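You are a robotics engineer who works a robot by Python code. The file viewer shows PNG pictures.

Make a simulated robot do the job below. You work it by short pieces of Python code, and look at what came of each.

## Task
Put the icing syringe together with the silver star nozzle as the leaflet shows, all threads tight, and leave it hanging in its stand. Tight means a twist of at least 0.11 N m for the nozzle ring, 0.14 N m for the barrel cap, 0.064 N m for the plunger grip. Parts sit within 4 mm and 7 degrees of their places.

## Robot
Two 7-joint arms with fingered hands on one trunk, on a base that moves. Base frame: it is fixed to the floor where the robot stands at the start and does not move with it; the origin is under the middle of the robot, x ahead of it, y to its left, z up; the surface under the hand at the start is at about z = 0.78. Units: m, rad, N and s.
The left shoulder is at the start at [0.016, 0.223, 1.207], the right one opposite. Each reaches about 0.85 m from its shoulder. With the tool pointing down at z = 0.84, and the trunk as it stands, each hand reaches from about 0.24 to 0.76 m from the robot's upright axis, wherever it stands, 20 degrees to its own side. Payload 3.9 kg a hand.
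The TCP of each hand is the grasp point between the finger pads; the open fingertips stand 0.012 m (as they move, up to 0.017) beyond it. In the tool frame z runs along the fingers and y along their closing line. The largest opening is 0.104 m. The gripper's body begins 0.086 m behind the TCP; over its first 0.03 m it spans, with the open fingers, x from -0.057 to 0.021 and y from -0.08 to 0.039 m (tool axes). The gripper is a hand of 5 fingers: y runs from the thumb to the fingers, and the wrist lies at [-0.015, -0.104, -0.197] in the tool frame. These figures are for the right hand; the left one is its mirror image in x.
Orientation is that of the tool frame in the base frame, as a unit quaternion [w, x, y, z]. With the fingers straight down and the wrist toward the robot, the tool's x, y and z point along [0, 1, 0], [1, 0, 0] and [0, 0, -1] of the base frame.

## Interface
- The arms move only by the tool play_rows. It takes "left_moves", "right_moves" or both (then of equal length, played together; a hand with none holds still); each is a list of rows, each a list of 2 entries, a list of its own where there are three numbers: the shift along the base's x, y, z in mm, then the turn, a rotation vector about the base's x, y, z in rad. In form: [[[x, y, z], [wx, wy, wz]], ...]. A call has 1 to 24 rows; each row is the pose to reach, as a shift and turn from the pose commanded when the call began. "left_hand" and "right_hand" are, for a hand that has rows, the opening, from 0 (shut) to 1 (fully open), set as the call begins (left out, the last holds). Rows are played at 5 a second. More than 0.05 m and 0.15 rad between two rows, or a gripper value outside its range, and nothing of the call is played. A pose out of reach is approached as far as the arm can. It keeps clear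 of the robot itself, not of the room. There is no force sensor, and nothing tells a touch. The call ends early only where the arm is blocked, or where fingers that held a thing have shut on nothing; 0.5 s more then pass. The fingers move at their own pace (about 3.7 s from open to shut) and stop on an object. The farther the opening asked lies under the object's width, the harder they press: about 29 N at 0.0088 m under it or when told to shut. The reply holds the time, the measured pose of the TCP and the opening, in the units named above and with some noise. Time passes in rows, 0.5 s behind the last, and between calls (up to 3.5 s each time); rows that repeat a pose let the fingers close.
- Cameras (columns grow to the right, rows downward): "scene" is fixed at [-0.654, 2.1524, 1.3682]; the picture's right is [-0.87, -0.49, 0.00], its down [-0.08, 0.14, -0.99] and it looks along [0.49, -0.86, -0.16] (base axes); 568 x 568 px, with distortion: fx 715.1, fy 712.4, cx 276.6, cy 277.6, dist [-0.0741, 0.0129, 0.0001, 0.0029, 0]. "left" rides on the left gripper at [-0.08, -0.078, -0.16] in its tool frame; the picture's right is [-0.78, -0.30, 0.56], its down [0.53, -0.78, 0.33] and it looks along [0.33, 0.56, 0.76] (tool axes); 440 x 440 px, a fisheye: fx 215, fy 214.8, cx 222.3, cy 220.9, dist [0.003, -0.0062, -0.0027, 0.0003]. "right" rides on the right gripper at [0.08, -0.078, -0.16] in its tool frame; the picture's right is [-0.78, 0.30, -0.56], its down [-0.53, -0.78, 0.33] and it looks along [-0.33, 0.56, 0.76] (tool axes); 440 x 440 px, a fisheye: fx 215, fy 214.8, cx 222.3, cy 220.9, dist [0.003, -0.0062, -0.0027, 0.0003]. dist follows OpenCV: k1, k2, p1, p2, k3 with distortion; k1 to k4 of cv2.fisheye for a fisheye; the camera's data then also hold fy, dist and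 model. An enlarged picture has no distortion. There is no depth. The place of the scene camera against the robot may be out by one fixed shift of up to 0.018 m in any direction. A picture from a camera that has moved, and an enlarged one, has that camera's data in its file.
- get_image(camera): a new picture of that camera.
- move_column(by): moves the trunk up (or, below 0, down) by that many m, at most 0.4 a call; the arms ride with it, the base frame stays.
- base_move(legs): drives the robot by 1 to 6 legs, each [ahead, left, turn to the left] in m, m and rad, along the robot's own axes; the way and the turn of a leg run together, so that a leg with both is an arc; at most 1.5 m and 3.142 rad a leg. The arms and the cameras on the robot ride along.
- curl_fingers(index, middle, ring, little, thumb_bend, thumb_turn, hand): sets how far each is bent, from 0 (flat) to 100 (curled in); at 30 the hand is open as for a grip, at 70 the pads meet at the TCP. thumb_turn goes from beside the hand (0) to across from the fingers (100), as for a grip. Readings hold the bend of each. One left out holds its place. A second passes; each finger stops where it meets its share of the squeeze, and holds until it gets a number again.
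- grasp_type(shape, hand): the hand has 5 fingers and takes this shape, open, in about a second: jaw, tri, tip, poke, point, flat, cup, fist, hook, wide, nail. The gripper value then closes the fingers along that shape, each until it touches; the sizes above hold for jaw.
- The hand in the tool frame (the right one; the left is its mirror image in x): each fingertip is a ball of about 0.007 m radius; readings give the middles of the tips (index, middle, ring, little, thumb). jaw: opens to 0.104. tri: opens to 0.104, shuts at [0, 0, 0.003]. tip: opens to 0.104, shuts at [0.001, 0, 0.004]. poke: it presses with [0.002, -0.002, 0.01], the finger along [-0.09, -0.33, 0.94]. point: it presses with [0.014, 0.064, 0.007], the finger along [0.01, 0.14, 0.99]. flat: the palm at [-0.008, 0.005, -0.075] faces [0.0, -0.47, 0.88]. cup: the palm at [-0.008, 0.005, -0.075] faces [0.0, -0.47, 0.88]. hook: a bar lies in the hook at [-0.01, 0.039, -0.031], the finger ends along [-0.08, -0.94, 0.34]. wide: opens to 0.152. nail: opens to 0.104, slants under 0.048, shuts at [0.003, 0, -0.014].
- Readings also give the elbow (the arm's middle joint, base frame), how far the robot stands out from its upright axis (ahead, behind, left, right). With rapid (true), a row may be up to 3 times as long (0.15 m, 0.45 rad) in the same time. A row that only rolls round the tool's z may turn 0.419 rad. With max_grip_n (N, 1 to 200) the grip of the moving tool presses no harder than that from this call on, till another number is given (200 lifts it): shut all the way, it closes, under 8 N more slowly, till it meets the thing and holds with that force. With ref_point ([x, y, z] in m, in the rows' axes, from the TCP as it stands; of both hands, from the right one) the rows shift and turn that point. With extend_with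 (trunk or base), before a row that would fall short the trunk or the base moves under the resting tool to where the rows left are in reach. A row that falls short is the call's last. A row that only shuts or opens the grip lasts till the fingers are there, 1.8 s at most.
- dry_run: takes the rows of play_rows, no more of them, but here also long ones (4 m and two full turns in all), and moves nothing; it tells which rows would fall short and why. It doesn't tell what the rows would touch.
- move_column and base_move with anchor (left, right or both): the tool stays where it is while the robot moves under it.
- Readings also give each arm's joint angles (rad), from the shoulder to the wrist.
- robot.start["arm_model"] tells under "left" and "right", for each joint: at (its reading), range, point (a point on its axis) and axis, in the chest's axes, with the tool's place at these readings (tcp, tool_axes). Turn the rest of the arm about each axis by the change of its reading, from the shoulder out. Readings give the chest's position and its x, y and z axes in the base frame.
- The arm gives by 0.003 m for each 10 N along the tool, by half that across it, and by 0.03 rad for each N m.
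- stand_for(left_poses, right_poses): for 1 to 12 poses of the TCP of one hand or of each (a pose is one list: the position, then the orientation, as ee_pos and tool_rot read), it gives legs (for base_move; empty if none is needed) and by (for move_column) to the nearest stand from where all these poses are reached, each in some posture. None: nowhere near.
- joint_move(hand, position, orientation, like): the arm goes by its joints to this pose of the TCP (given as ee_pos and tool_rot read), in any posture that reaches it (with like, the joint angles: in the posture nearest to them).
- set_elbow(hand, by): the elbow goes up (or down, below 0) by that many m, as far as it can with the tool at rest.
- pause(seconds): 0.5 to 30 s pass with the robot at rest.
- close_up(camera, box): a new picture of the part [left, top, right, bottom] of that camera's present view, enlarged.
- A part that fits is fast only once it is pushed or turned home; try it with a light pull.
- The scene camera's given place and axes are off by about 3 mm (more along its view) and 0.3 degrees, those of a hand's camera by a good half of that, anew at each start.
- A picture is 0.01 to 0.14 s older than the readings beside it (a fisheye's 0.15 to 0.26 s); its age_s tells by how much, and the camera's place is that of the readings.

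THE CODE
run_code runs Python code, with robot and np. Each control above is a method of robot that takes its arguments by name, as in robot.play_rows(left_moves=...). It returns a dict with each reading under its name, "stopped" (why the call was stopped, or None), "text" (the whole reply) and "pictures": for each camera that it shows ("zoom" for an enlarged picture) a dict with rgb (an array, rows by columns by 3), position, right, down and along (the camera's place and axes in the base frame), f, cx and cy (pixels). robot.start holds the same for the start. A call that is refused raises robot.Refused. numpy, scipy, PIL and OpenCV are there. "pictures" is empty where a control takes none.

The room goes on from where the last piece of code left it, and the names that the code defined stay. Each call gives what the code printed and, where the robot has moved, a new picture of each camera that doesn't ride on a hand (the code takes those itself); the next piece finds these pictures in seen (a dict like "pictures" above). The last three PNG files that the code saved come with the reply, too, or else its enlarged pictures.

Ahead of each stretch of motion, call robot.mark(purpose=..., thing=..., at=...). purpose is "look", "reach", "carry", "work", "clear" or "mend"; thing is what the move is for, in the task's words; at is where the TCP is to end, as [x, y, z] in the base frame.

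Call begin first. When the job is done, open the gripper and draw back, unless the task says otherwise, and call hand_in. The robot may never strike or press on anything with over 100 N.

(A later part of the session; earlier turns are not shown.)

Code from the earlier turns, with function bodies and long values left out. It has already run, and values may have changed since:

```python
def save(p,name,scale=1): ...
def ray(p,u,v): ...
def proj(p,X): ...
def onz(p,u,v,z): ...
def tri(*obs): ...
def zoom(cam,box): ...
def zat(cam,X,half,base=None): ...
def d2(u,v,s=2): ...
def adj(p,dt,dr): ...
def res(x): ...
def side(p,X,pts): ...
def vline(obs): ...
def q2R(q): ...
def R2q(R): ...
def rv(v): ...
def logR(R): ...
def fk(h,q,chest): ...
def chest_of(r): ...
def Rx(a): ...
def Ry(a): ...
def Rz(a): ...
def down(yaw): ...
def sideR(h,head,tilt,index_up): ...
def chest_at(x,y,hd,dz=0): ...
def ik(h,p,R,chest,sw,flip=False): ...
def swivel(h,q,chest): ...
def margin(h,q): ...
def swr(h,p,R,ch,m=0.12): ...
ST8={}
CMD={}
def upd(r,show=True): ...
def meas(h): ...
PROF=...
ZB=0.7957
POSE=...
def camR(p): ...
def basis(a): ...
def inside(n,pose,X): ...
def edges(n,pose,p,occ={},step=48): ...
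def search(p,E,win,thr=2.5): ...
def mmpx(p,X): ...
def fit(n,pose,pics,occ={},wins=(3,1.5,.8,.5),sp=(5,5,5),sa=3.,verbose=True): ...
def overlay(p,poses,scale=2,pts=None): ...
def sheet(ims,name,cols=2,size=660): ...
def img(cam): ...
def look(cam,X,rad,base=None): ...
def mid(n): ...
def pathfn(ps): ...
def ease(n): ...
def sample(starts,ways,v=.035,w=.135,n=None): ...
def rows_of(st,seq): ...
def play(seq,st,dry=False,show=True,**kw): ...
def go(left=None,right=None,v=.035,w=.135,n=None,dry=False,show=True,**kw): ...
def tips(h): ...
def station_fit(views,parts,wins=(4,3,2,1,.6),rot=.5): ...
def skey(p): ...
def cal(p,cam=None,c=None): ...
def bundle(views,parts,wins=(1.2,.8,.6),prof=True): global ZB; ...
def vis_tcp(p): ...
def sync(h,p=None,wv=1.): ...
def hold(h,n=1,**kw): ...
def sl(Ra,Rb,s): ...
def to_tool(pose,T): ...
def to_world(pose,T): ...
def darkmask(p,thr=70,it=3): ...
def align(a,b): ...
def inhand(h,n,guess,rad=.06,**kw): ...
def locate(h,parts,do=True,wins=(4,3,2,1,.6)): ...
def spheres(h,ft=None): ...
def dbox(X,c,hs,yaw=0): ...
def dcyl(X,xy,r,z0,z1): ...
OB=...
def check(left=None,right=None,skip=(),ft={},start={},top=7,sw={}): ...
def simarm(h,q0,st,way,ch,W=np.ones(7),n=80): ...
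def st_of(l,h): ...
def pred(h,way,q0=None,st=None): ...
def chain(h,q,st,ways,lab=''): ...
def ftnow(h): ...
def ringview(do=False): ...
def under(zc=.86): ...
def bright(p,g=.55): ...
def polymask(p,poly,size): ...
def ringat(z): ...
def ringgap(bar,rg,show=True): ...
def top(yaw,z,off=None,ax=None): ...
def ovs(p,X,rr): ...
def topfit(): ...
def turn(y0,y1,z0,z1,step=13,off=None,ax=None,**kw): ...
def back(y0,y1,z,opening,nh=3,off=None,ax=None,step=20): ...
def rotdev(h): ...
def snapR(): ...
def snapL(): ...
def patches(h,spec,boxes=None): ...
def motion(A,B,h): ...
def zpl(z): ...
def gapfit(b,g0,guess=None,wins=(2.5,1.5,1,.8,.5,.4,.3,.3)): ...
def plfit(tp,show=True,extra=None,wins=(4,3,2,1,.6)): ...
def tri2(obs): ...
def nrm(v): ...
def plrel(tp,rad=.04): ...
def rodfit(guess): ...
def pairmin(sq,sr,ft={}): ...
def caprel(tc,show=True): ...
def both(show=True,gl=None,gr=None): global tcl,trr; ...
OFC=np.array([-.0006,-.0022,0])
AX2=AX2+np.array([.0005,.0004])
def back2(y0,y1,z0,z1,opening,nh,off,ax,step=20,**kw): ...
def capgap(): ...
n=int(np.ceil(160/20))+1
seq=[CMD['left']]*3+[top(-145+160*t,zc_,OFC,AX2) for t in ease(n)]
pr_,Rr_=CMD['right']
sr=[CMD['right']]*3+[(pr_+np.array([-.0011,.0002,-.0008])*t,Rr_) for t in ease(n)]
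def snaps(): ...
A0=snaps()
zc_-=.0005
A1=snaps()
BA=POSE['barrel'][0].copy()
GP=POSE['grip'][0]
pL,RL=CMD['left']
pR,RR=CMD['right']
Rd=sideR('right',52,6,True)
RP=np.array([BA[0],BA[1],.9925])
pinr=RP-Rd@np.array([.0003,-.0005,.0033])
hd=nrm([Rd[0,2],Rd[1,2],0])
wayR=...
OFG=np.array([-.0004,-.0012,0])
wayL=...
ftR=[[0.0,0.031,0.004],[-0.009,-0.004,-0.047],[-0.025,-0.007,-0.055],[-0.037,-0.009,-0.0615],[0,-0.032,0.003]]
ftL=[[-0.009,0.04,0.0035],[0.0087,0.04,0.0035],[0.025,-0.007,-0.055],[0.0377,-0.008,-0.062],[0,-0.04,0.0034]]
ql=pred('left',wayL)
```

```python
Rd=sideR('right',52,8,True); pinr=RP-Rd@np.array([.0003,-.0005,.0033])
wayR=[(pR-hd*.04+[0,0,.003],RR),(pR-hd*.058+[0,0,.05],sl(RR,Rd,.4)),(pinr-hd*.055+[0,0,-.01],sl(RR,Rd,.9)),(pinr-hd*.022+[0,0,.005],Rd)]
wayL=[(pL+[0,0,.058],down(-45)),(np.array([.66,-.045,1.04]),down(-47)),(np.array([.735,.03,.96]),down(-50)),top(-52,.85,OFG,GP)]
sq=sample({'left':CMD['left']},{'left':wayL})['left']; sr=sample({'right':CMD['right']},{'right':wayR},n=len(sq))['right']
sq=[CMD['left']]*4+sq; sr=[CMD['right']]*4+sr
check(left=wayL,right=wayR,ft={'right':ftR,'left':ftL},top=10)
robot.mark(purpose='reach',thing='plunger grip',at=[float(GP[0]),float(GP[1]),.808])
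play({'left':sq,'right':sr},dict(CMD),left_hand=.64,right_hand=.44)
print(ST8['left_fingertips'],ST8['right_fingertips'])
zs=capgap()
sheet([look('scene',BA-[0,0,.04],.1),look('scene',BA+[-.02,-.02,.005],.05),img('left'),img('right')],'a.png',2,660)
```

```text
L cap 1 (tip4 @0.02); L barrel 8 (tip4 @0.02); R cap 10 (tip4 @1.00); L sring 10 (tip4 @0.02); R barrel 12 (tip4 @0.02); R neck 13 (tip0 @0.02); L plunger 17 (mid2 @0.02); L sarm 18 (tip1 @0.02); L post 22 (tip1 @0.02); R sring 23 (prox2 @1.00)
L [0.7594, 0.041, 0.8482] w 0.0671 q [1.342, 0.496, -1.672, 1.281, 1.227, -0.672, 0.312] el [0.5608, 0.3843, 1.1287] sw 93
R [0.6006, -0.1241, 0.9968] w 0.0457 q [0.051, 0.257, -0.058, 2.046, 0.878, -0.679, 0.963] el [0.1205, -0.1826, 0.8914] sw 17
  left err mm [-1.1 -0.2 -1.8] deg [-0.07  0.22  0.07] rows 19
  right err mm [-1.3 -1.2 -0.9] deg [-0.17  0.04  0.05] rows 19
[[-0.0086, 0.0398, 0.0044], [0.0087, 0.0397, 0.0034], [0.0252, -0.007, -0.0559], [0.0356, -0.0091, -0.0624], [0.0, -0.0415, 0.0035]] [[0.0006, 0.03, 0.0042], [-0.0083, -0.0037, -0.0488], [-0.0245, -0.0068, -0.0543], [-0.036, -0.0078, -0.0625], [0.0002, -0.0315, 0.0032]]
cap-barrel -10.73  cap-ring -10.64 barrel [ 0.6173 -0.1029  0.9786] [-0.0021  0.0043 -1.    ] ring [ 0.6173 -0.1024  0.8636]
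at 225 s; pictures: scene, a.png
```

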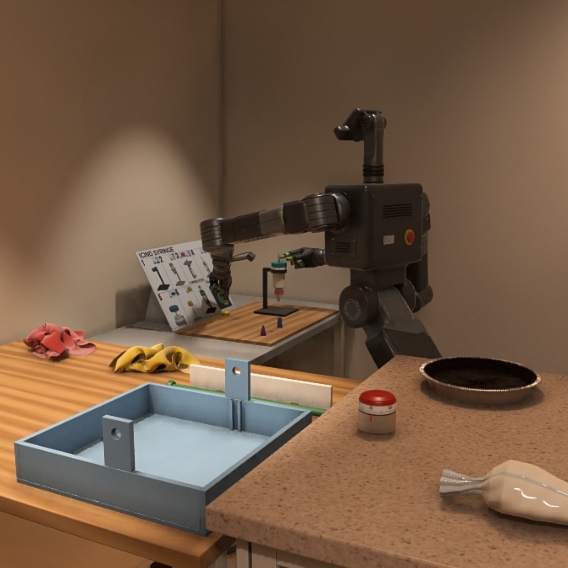

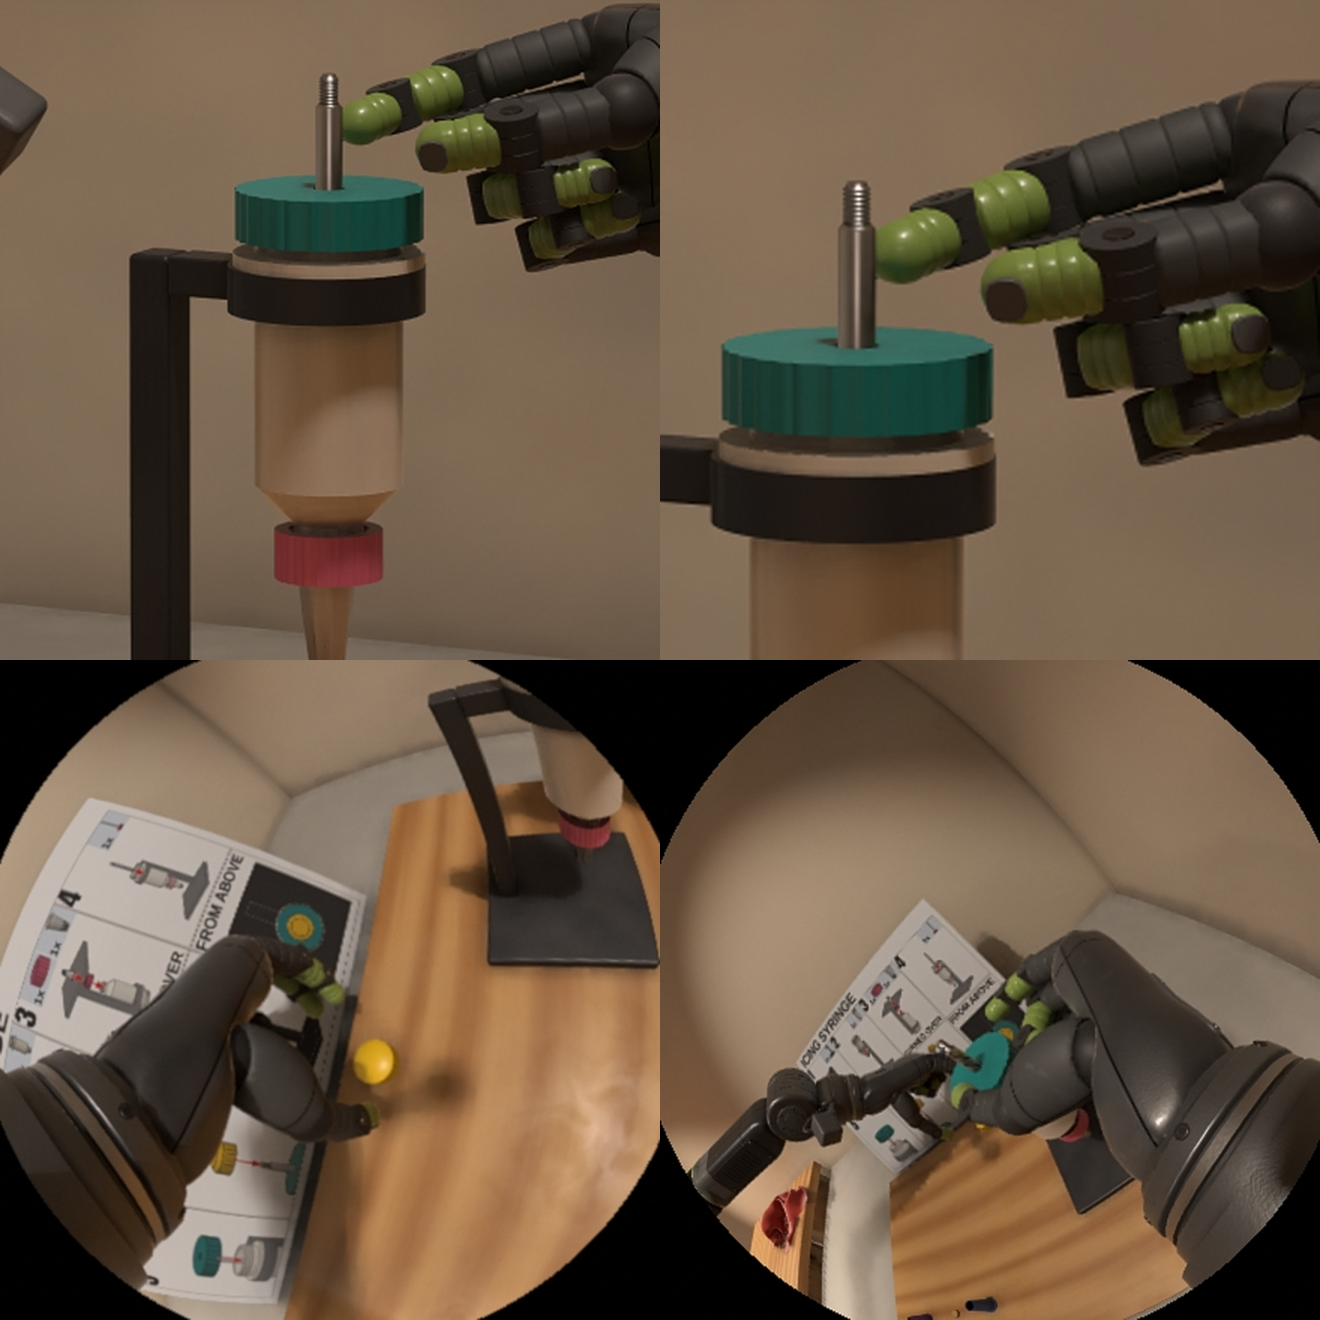

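```python
POSE['barrel']=(np.array([.6174,-.1026,.9787]),np.array([0,0,-1.])); BA=POSE['barrel'][0].copy()
POSE['cap']=(BA-[0,0,.0107],np.array([0,0,1.])); POSE['ring']=(BA-[0,0,.1149],np.array([0,0,1.]))
PROF['rod']=[(0,101.),(3.98,101.),(3.97,115.55),(2.83,115.75),(2.89,123.6),(2.0,124.5),(0,124.5)]
def rodR(guess,capw=True):
    p0=img('right'); T=vis_tcp(p0); rw=to_world(guess,T); z=bright(look('right',rw[0]+rw[1]*.106,.03,p0))
    cw=(rw[0]+rw[1]*.0755,rw[1]); zc=bright(look('right',cw[0]+[0,0,.012],.04,p0))
    f=fit('rod',rw,[z],wins=(3,2,1,.6,.4,.3),sp=(3,3,3),sa=.3,verbose=False); t=to_tool(f,T); t=(t[0],nrm(t[1]))
    s=(0.0003-t[0][0])/t[1][0]; print('rod at pinch level',(t[0]+t[1]*s)*1e3,'h %.1f'%(s*1e3),t[1]); ft=np.array(ST8['right_fingertips'])
    c=fit('cap',(f[0]+f[1]*.0755,f[1]),[zc],{'rod':f},wins=(2,1,.6,.4),sp=(3,3,3),sa=.3,verbose=False); tc_=to_tool(c,T); s2=(0.0003-tc_[0][0])/tc_[1][0]; print('cap axis at pinch level',(tc_[0]+tc_[1]*s2)*1e3,'above top %.1f'%(s2*1e3-14.7))
    return t,overlay(z,{'rod':f},pts=ft[[0,4]]@T[1].T+T[0]),overlay(zc,{'cap':c})
tr,o1,o2=rodR(to_tool((BA-[0,0,.0862],np.array([0,0,1.])),meas('right')))
tg_,o3=inhand('left','grip',to_tool(POSE['grip'],meas('left')),.03,wins=(3,2,1,.6,.4),sp=(3,3,1.5),sa=.3)
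TL,vL=locate('left',['grip','ring'],do=False)
zs=look('scene',BA+[0,0,.015],.03); rs=fit('rod',(BA-[0,0,.0862],np.array([0,0,1.])),[zs],wins=(2,1,.6,.4),sp=(1,1,3),sa=.2)
sheet([o1,o2,o3,overlay(zs,{'rod':rs,'cap':POSE['cap']})],'a.png',2,660)
```

```text
rod at pinch level [ 0.3    -1.4123 26.2098] h 101.6 [ 0.9899  0.0016 -0.1419]
cap axis at pinch level [ 0.3    -1.3435 24.4999] above top 11.4
grip o [0.7603 0.041  0.7923] a [0.0013 0.0011 1.    ] n [82] rms 0.51 d mm [ 0.1619 -0.4814 -1.3906]
  in left [ 0.6473 -0.0865 55.7276] [-0.0031 -0.0009 -1.    ]
left [0.6488 0.0537 1.0085] world dt [-1.0317  0.8045  2.0376] dr [-0.0136  0.1208  0.2028] rms 0.4942340064308406
  true-cmd mm [-1.5  0.3  0. ] deg [-0.13  0.25  0.27] true-reading [-0.3  0.5  1.8]
rod o [ 0.6172 -0.1027  0.8924] a [-0.0001  0.      1.    ] n [141] rms 0.56 d mm [-0.1625 -0.1007 -0.0659]
at 225 s; pictures: a.png
```

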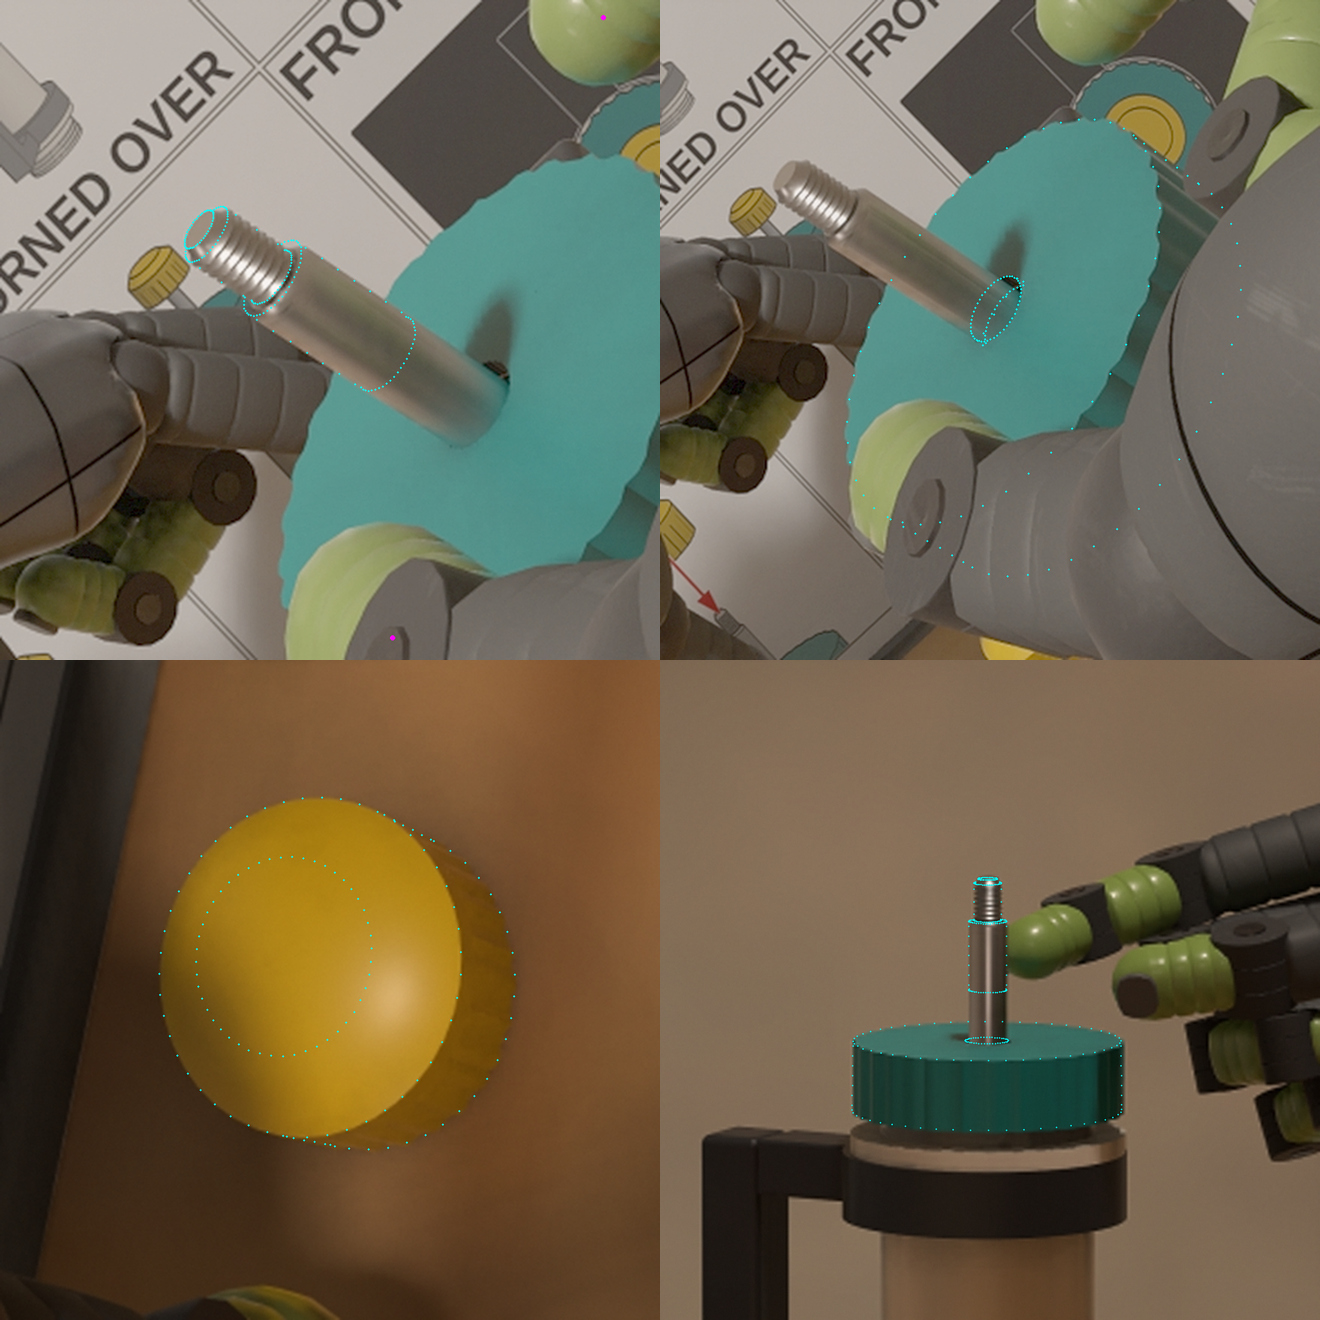

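```python
CMD['left']=(TL[0],CMD['left'][1])
p,R=CMD['right']; pt=tr[0]+tr[1]*.1008-[0,0,.0004]; tgR=p+R@(pt-np.array([.0003,-.0008,.003]))
tgL=top(-52,ZB+.0138,OFG,GP)
go(left=[tgL],right=[(tgR,R)],n=6,left_hand=.4,right_hand=.17)
print(ST8['left_fingertips'],ST8['right_fingertips'])
tr,o1,o2=rodR((tr[0]-(pt-np.array([.0003,-.0008,.003])),tr[1]))
tg_,o3=inhand('left','grip',(np.array([-.0004,-.0012,.0138]),np.array([0,0,-1.])),.04,wins=(3,2,1,.6,.4),sp=(3,3,1.5),sa=.3)
sheet([o1,o2,o3,look('scene',BA+[-.005,-.005,.012],.03)],'a.png',2,660); sheet([look('scene',GP+[0,0,.015],.04)],'b.png',1,600)
```

```text
L [0.7606, 0.0396, 0.8049] w 0.042 q [1.262, 0.45, -1.674, 1.18, 1.213, -0.602, 0.271] el [0.5547, 0.3693, 1.1087] sw 93
R [0.6152, -0.1053, 0.9911] w 0.0182 q [0.079, 0.223, -0.113, 2.014, 0.803, -0.656, 0.997] el [0.1314, -0.1744, 0.8864] sw 15
  left err mm [ 0.1 -1.6 -2.8] deg [-0.18  0.18  0.28] rows 6
  right err mm [-0.1 -0.6 -2.6] deg [-0.17  0.04  0.05] rows 6
[[-0.0092, 0.0278, 0.0044], [0.0094, 0.0287, 0.0037], [0.0258, -0.0064, -0.0549], [0.0382, -0.0081, -0.0616], [0.0, -0.0287, 0.0028]] [[0.0007, 0.0154, 0.0042], [-0.0077, -0.0038, -0.0462], [-0.0245, -0.0068, -0.0543], [-0.036, -0.0078, -0.0625], [0.0002, -0.0174, 0.0024]]
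rod at pinch level [ 0.3    -1.3284  3.    ] h 100.4 [ 0.9898  0.002  -0.1421]
cap axis at pinch level [ 0.3    -1.0082  2.3753] above top 8.8
grip o [0.7593 0.0406 0.7924] a [0.0039 0.0006 1.    ] n [86] rms 0.47 d mm [-0.35    0.7052  0.633 ]
  in left [-0.2416 -1.972  13.168 ] [-0.0004 -0.0002 -1.    ]
at 227 s; pictures: scene, a.png, b.png
```

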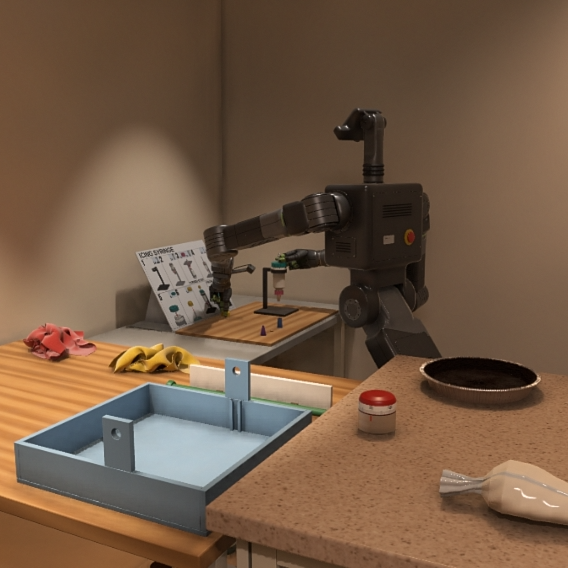

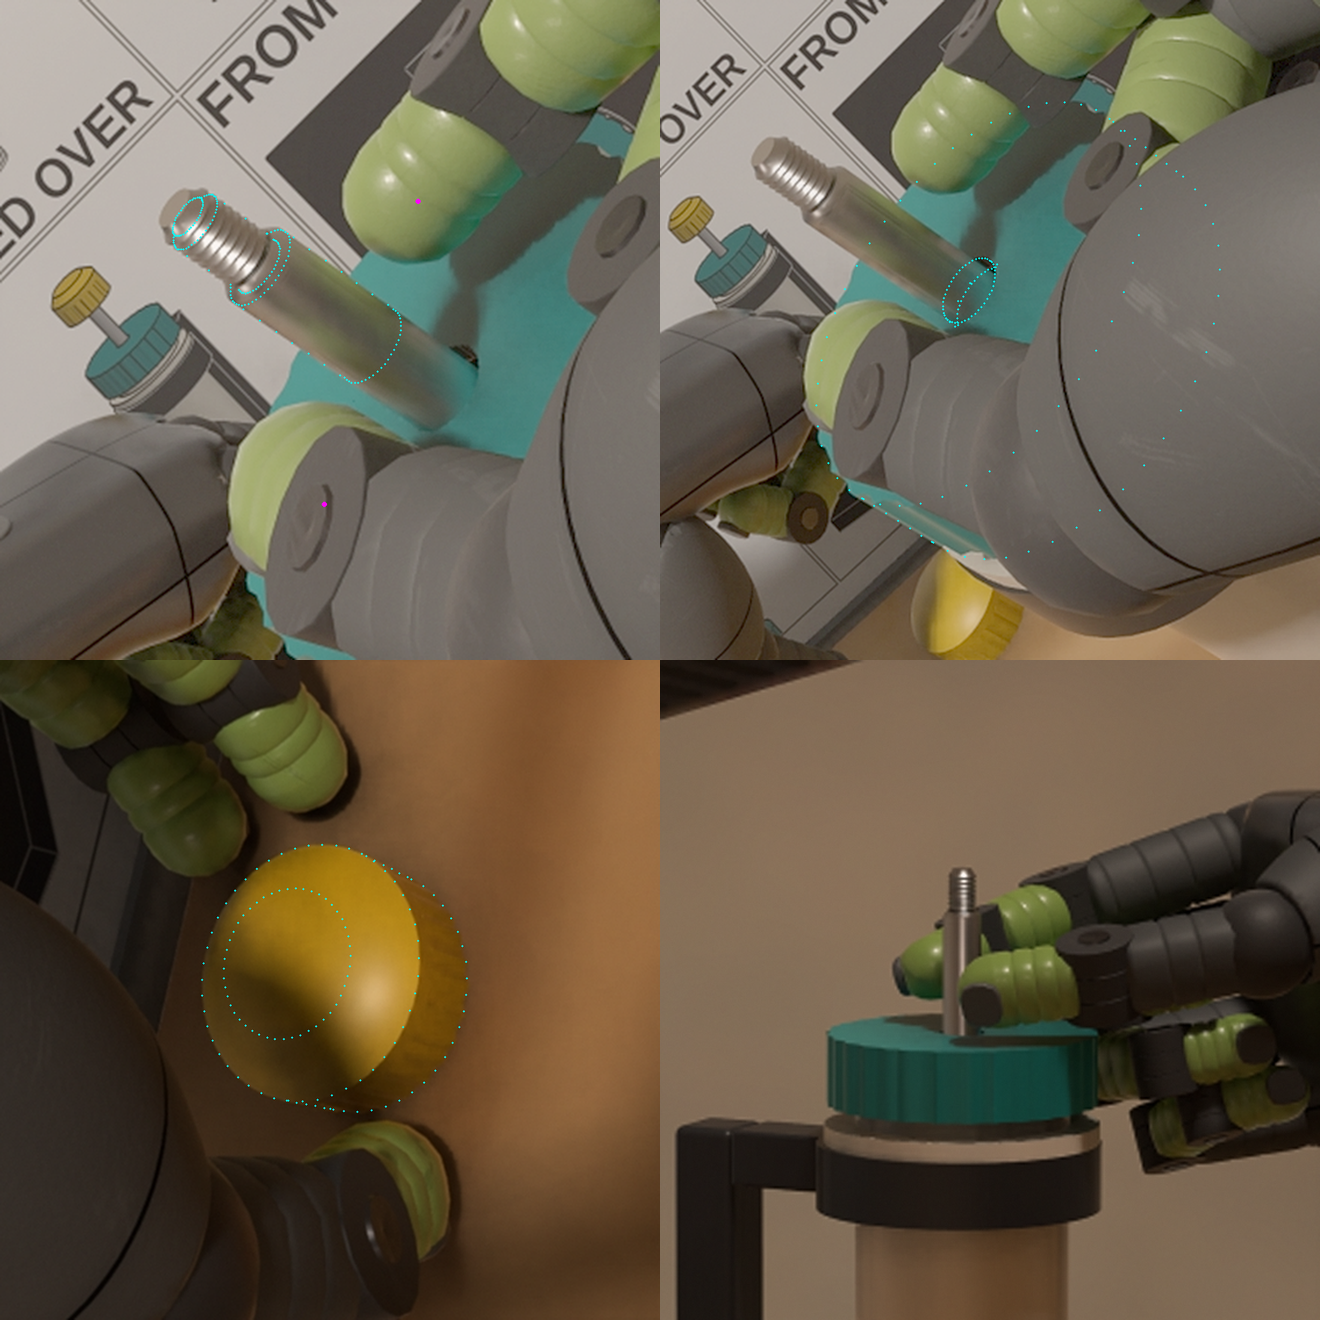

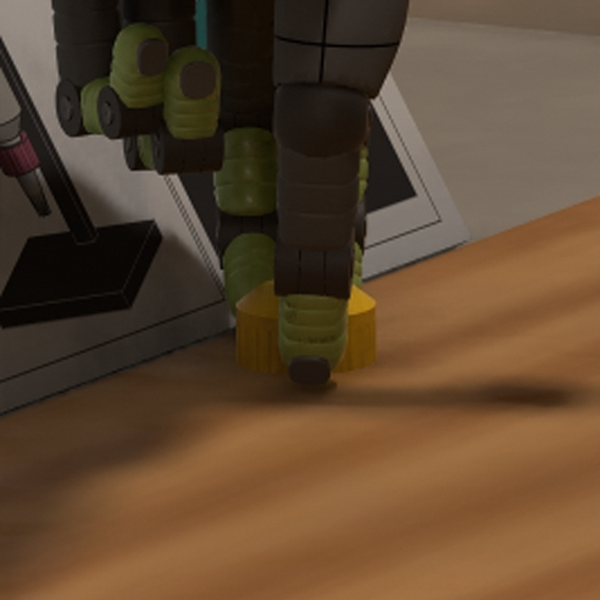

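```python
p,R=CMD['right']
go(left=[CMD['left']],right=[(p+[0,0,.0008],R)],n=4,left_hand=0,right_hand=0,max_grip_n=7)
print(ST8['left_fingertips'],ST8['right_fingertips'])
tr,o1,o2=rodR((tr[0]+tr[1]*.001,tr[1]))
tg_,o3=inhand('left','grip',tg_,.04,wins=(3,2,1,.6,.4),sp=(3,3,1.5),sa=1)
sheet([o1,o2,o3,look('scene',BA+[-.005,-.005,.012],.03)],'a.png',2,660)
```

```text
L [0.7609, 0.04, 0.805] w 0.0257 q [1.262, 0.452, -1.674, 1.18, 1.213, -0.6, 0.271] el [0.5547, 0.3693, 1.1087] sw 93
R [0.6152, -0.1058, 0.9932] w 0.003 q [0.079, 0.223, -0.113, 2.018, 0.801, -0.66, 0.998] el [0.1314, -0.1744, 0.8864] sw 15
  left err mm [ 0.4 -1.2 -2.7] deg [-0.18  0.18  0.28] rows 4
  right err mm [-0.1 -1.1 -1.3] deg [-0.1   0.07 -0.03] rows 4
[[-0.0095, 0.0205, 0.0045], [0.0093, 0.0186, 0.0046], [0.0248, -0.0058, -0.0645], [0.0364, -0.0055, -0.0701], [0.0004, -0.0212, 0.003]] [[0.0007, 0.0081, 0.0036], [-0.0077, -0.0041, -0.0575], [-0.0241, -0.0062, -0.0644], [-0.0365, -0.0054, -0.0697], [-0.0002, -0.0092, 0.0027]]
rod at pinch level [ 0.3    -0.2989  2.8721] h 99.3 [ 0.9899  0.0015 -0.1421]
cap axis at pinch level [ 0.3    -0.0866  3.3245] above top 9.6
grip o [0.7608 0.0404 0.7929] a [0.0046 0.0013 1.    ] n [70] rms 0.44 d mm [ 1.2374 -0.6069  0.3912]
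  in left [ 0.3547 -0.7309 12.7724] [ 0.0008  0.0001 -1.    ]
at 229 s; pictures: scene, a.png
```

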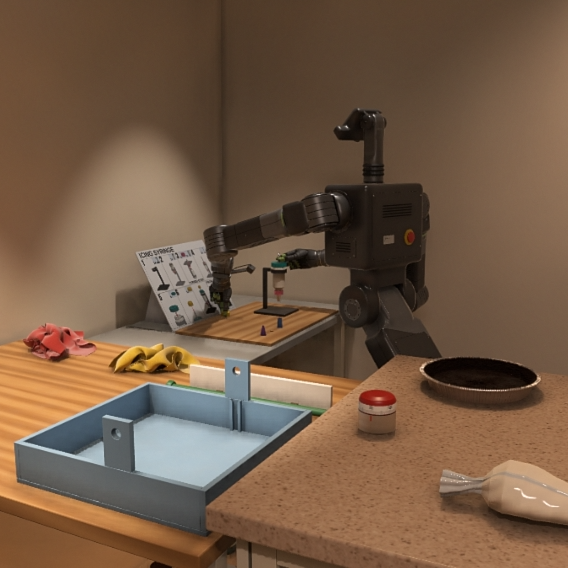

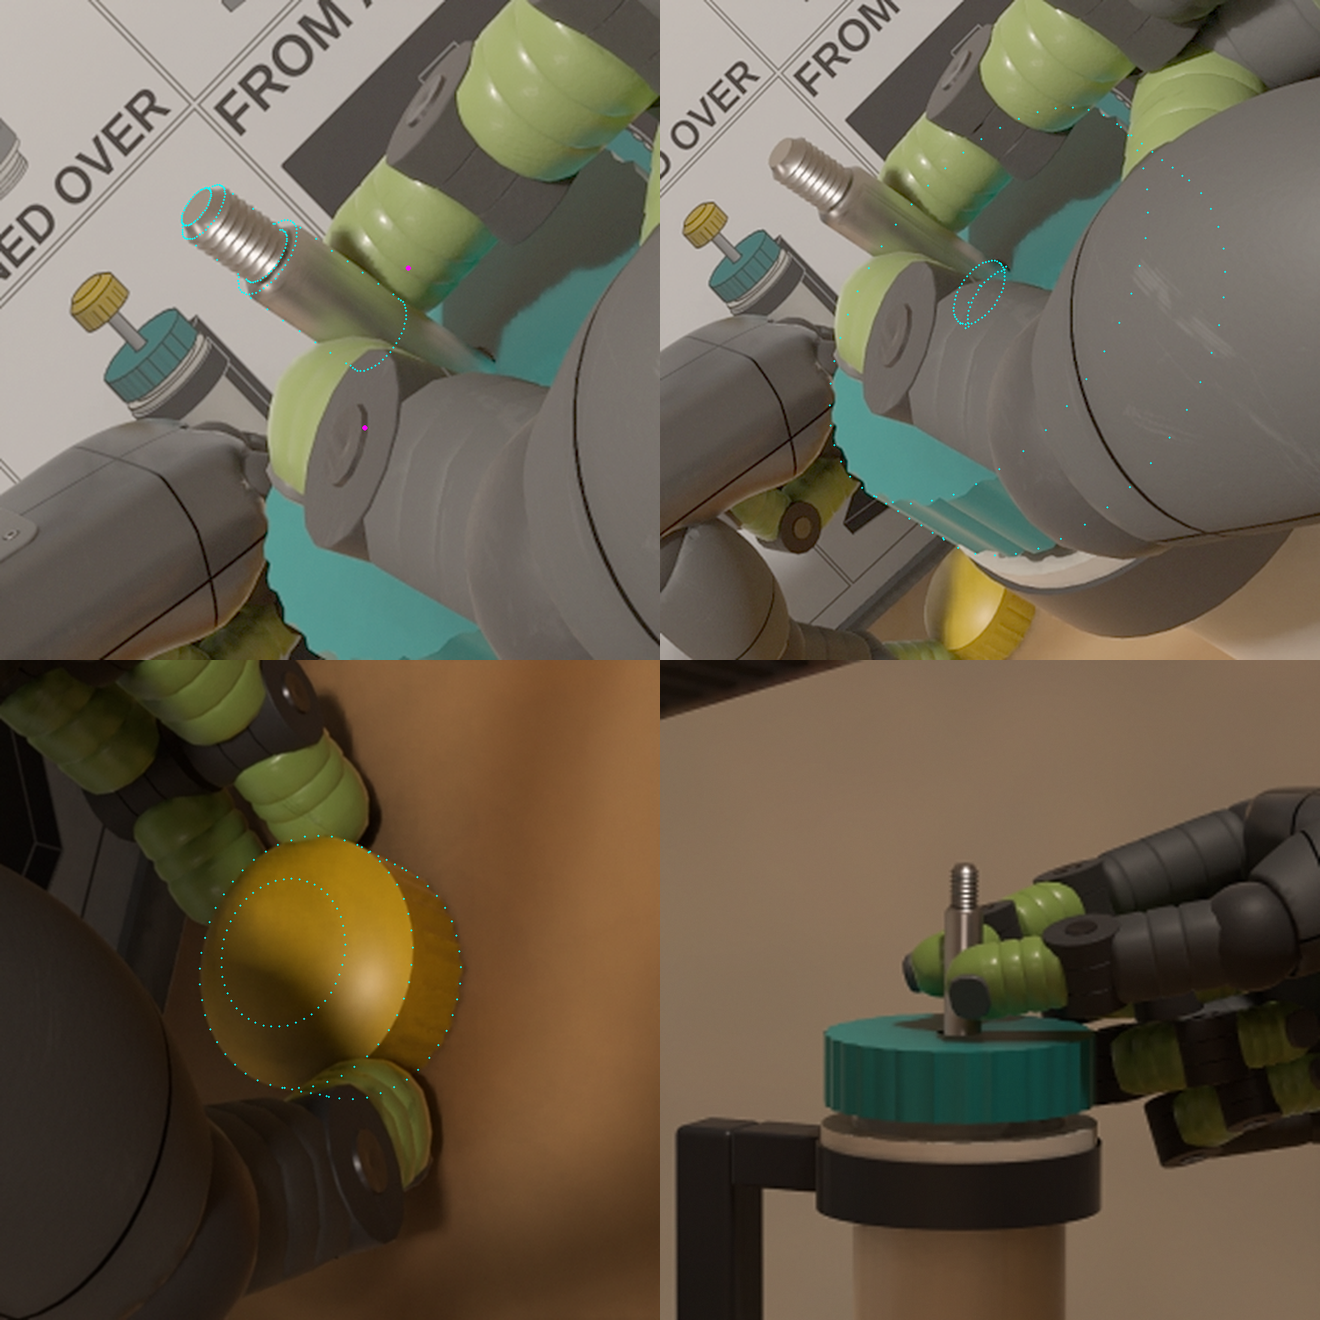

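```python
tg_=(tg_[0],nrm(tg_[1])); p,R=CMD['left']; OFG=np.array([0.0002,-.0010,0]); AX3=np.array([.6171,-.1028])
way=[(p+[-.002,0,.04],down(-50)),(np.array([.725,.015,.99]),down(-20)),(np.array([.655,-.055,1.057]),down(12)),(top(25,1.05,OFG,AX3)[0]+[.006,.008,0],down(24)),top(25,1.038,OFG,AX3)]
pred('left',way); check(left=way,skip=('grip','board','table'))
robot.mark(purpose='carry',thing='plunger grip',at=[.618,-.1025,1.025])
go(left=way)
def griprel(show=True,dz=None):
    global tg_,tr,GS
    tg_,o3=inhand('left','grip',tg_,.035,wins=(2,1,.6,.4),sp=(3,3,1),sa=2,verbose=False); tg_=(tg_[0],nrm(tg_[1]))
    T=vis_tcp(img('left')); gw=to_world(tg_,T)
    zs=bright(look('scene',[AX3[0],AX3[1],1.015],.03),.8); p0=img('right'); zr=bright(look('right',[AX3[0],AX3[1],1.02],.028,p0),.8)
    return zs,zr,gw,o3,vis_tcp(p0)
zs,zr,gw,o3,TR=griprel()
sheet([overlay(zs,{'grip':gw,'rod':to_world(tr,TR)}),overlay(zr,{'grip':gw,'rod':to_world(tr,TR)}),o3],'a.png',2,660)
```

```text
[ 1.34  0.5  -1.66  1.31  1.14 -0.71  0.44] [0.556 0.385 1.131] sw 93 m 0.90
   [ 1.43  0.51 -1.63  1.46  0.99 -0.92  0.8 ] [0.561 0.388 1.158] sw 91 m 0.91
   [ 1.52  0.47 -1.6   1.55  0.95 -1.16  1.07] [0.566 0.373 1.185] sw 90 m 0.85
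   [ 1.58  0.38 -1.57  1.58  0.95 -1.37  1.31] [0.569 0.346 1.205] sw 90 m 0.64
   [ 1.64  0.25 -1.55  1.55  0.97 -1.58  1.53] [0.567 0.303 1.223] sw 91 m 0.42
   [ 1.67  0.1  -1.53  1.45  1.01 -1.76  1.73] [0.557 0.253 1.234] sw 91 m 0.25
   [ 1.67 -0.07 -1.53  1.31  1.03 -1.88  1.89] [0.54  0.202 1.232] sw 91 m 0.13
   [ 1.64 -0.18 -1.54  1.2   1.02 -1.91  1.99] [0.524 0.17  1.222] sw 91 m 0.09
L plunger 16 (tip1 @1.00); B  20 (tip4/thumbip @1.00); L leaflet 25 (mid1 @0.02); L cap 43 (tip1 @1.00); L barrel 47 (tip1 @1.00); L sring 62 (tip1 @1.00); L sarm 66 (tip0 @1.00)
L [0.6175, -0.1044, 1.0358] w 0.0256 q [1.669, -0.176, -1.595, 1.204, 1.08, -1.873, 2.018] el [0.526, 0.169, 1.233] sw 95
R [0.6148, -0.1071, 0.9939] w 0.0019 q [0.075, 0.223, -0.115, 2.012, 0.805, -0.653, 0.993] el [0.1315, -0.1714, 0.8923] sw 16
  left err mm [-0.6 -1.8 -2.2] deg [-0.12 -0.19  0.  ] rows 16
  in left [ 0.0673 -0.6533 12.7737] [-0.0084 -0.002  -1.    ]
at 233 s; pictures: scene, a.png
```

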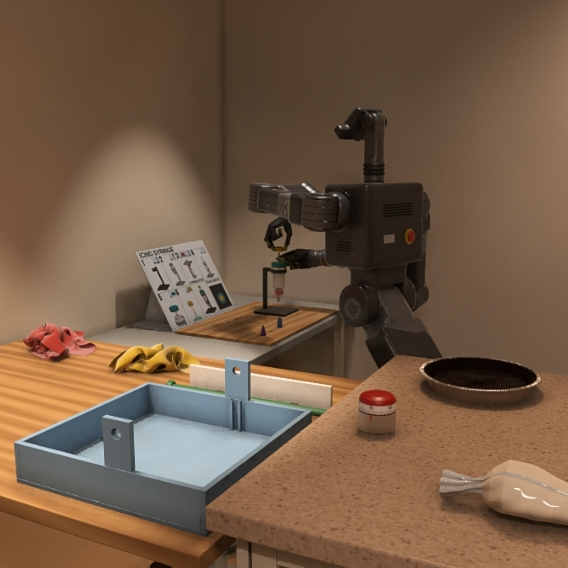

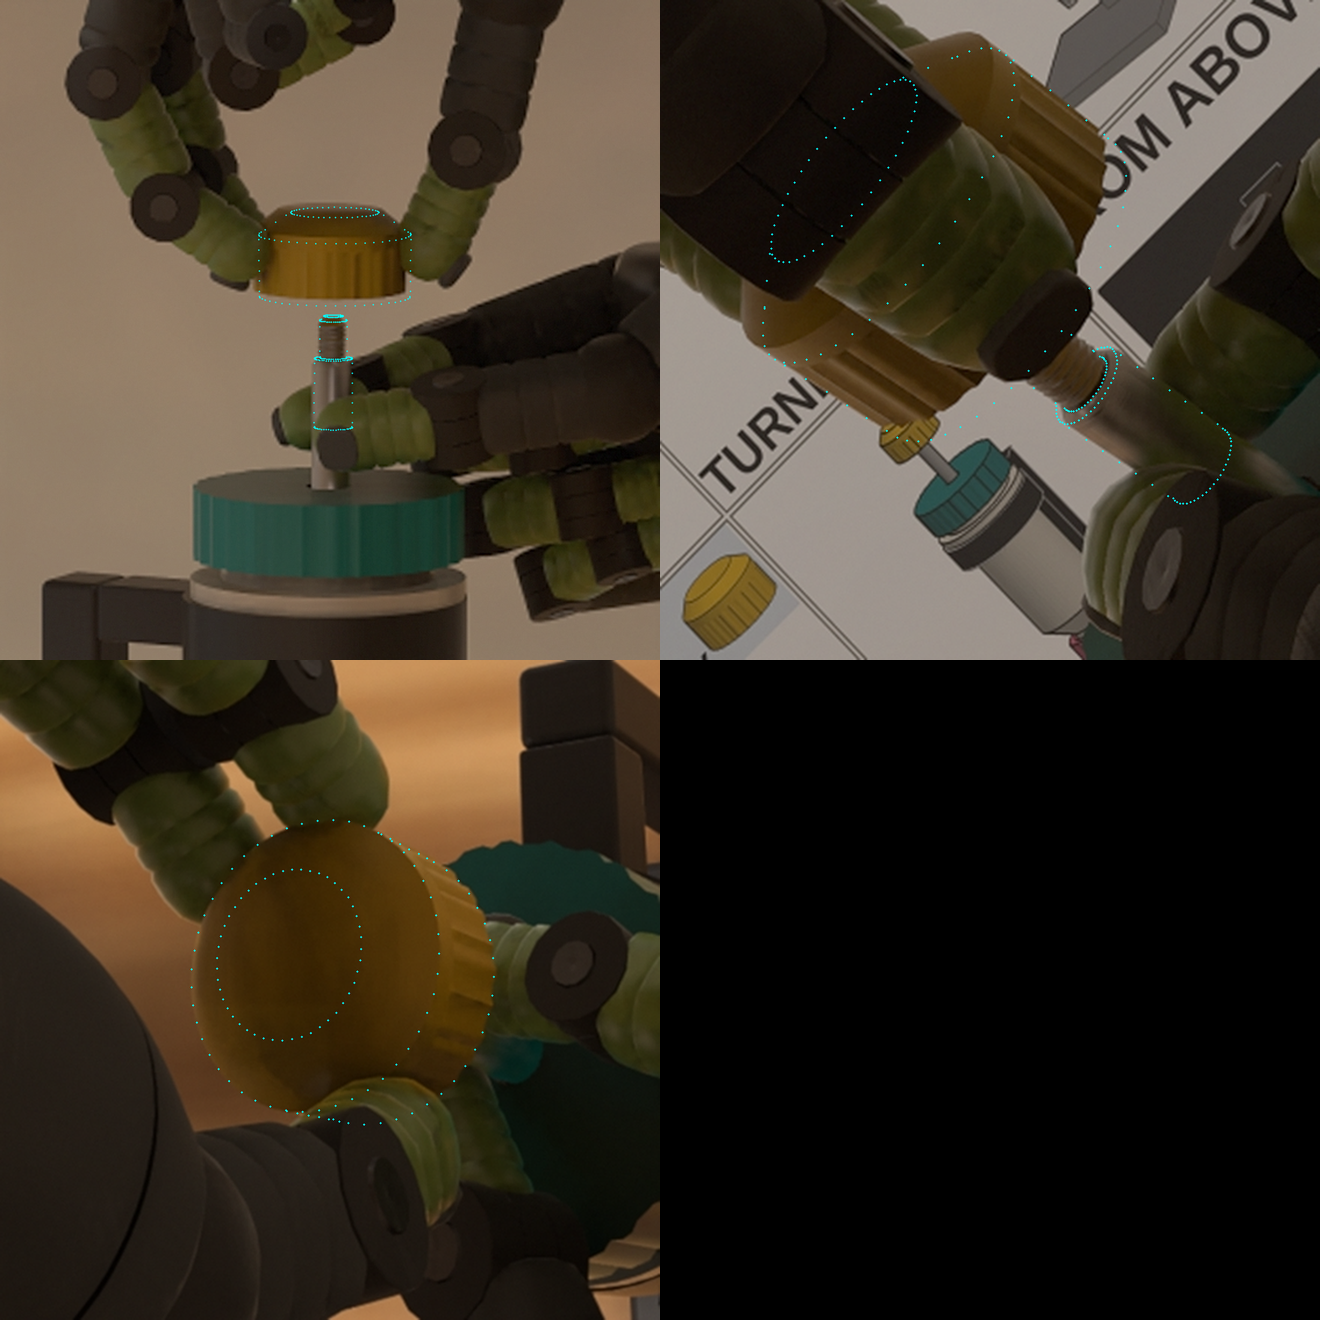

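```python
def gripfit(zs,zr,gw,rw,name='a.png'):
    r_=fit('rod',rw,[zs,zr],{'grip':gw},wins=(2,1,.6,.4,.3),sp=(2,2,2),sa=1,verbose=False)
    g_=fit('grip',gw,[zs,zr],wins=(2.5,1.5,1,.6,.4,.3),sp=(2,2,3),sa=.7,verbose=False)
    tip=r_[0]+r_[1]*.1245; print('grip-tip',(g_[0]-tip)*1e3,'grip axis',g_[1],'rod axis',r_[1],'tip',tip)
    zb=look('scene',BA-[0,0,.05],.08); b_=fit('barrel',POSE['barrel'],[zb],{'cap':POSE['cap'],'stand':POSE['stand'],'ring':POSE['ring']},wins=(3,2,1,.6,.4),sp=(1,1,2),sa=1,verbose=False); print('barrel',b_)
    sheet([overlay(zs,{'grip':g_,'rod':r_}),overlay(zr,{'grip':g_,'rod':r_}),overlay(zb,{'barrel':b_,'stand':POSE['stand']})],name,2,660); return g_,r_
g_,r_=gripfit(zs,zr,(gw[0]+[.0005,0,.0016],gw[1]),to_world(tr,TR)); print(ST8['right_fingertips'])
```

```text
grip-tip [ 1.805  -2.5084  5.6328] grip axis [0.     0.0022 1.    ] rod axis [ 0.0001 -0.0016  1.    ] tip [ 0.6165 -0.1026  1.0183]
barrel (array([ 0.6172, -0.1023,  0.979 ]), array([ 0.007 , -0.0029, -1.    ]))
[[0.0007, 0.0089, 0.0044], [-0.0084, -0.0022, -0.0589], [-0.0248, -0.0048, -0.0651], [-0.0365, -0.0054, -0.0697], [-0.0002, -0.0092, 0.0027]]
at 233 s; pictures: a.png
```

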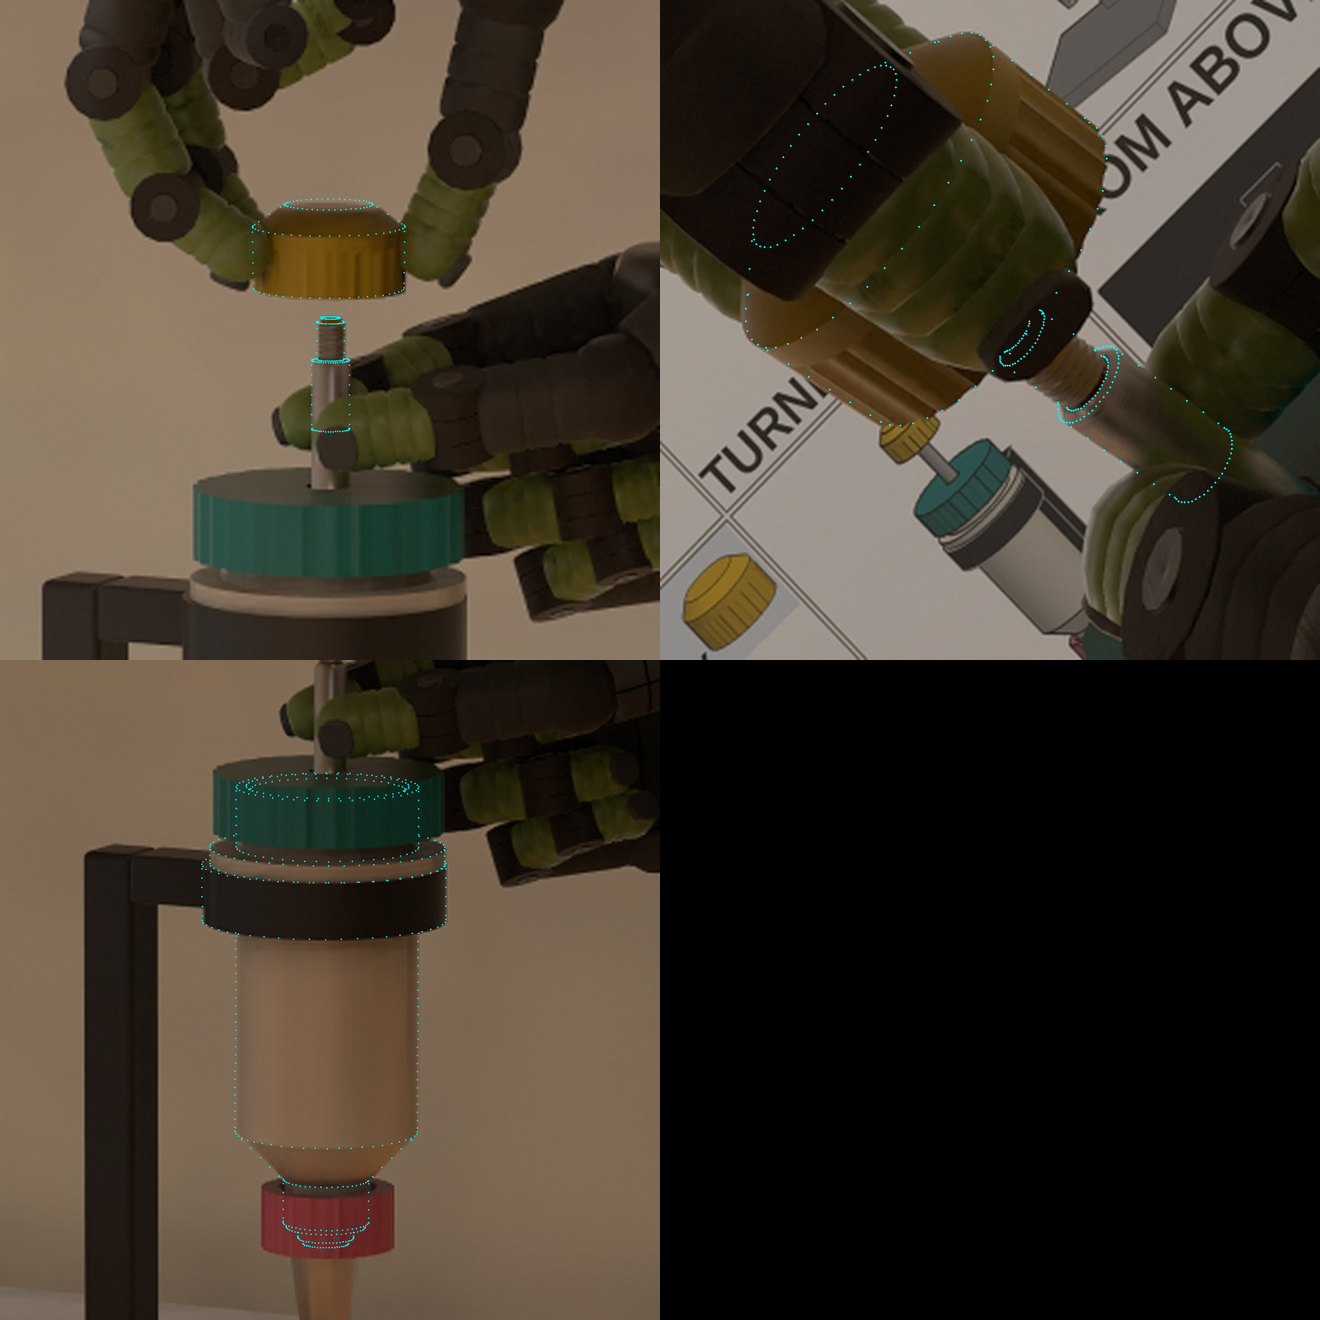

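```python
p,R=CMD['left']; dlt=np.array([-.0018,.0025,-.0045]); go(left=[(p+dlt,R)],n=3)
zs,zr,gw,o3,TR=griprel(); g_,r_=gripfit(zs,zr,(g_[0]+dlt,g_[1]),r_)
```

```text
L [0.6166, -0.103, 1.0313] w 0.0256 q [1.662, -0.168, -1.597, 1.22, 1.077, -1.873, 2.026] el [0.5282, 0.1729, 1.2313] sw 95
R [0.6148, -0.1074, 0.9938] w 0.0019 q [0.075, 0.223, -0.115, 2.011, 0.805, -0.653, 0.993] el [0.1315, -0.1714, 0.8923] sw 16
  left err mm [ 0.3 -2.9 -2.2] deg [-0.12 -0.19 -0.09] rows 3
  in left [ 0.1439 -0.5344 12.7943] [-0.0086 -0.0053 -0.9999]
grip-tip [ 0.8596 -0.311   1.5661] grip axis [-0.0044  0.0027  1.    ] rod axis [ 0.0009 -0.0011  1.    ] tip [ 0.6164 -0.1028  1.0182]
barrel (array([ 0.6172, -0.1023,  0.979 ]), array([ 0.007 , -0.0033, -1.    ]))
at 234 s; pictures: scene, a.png
```

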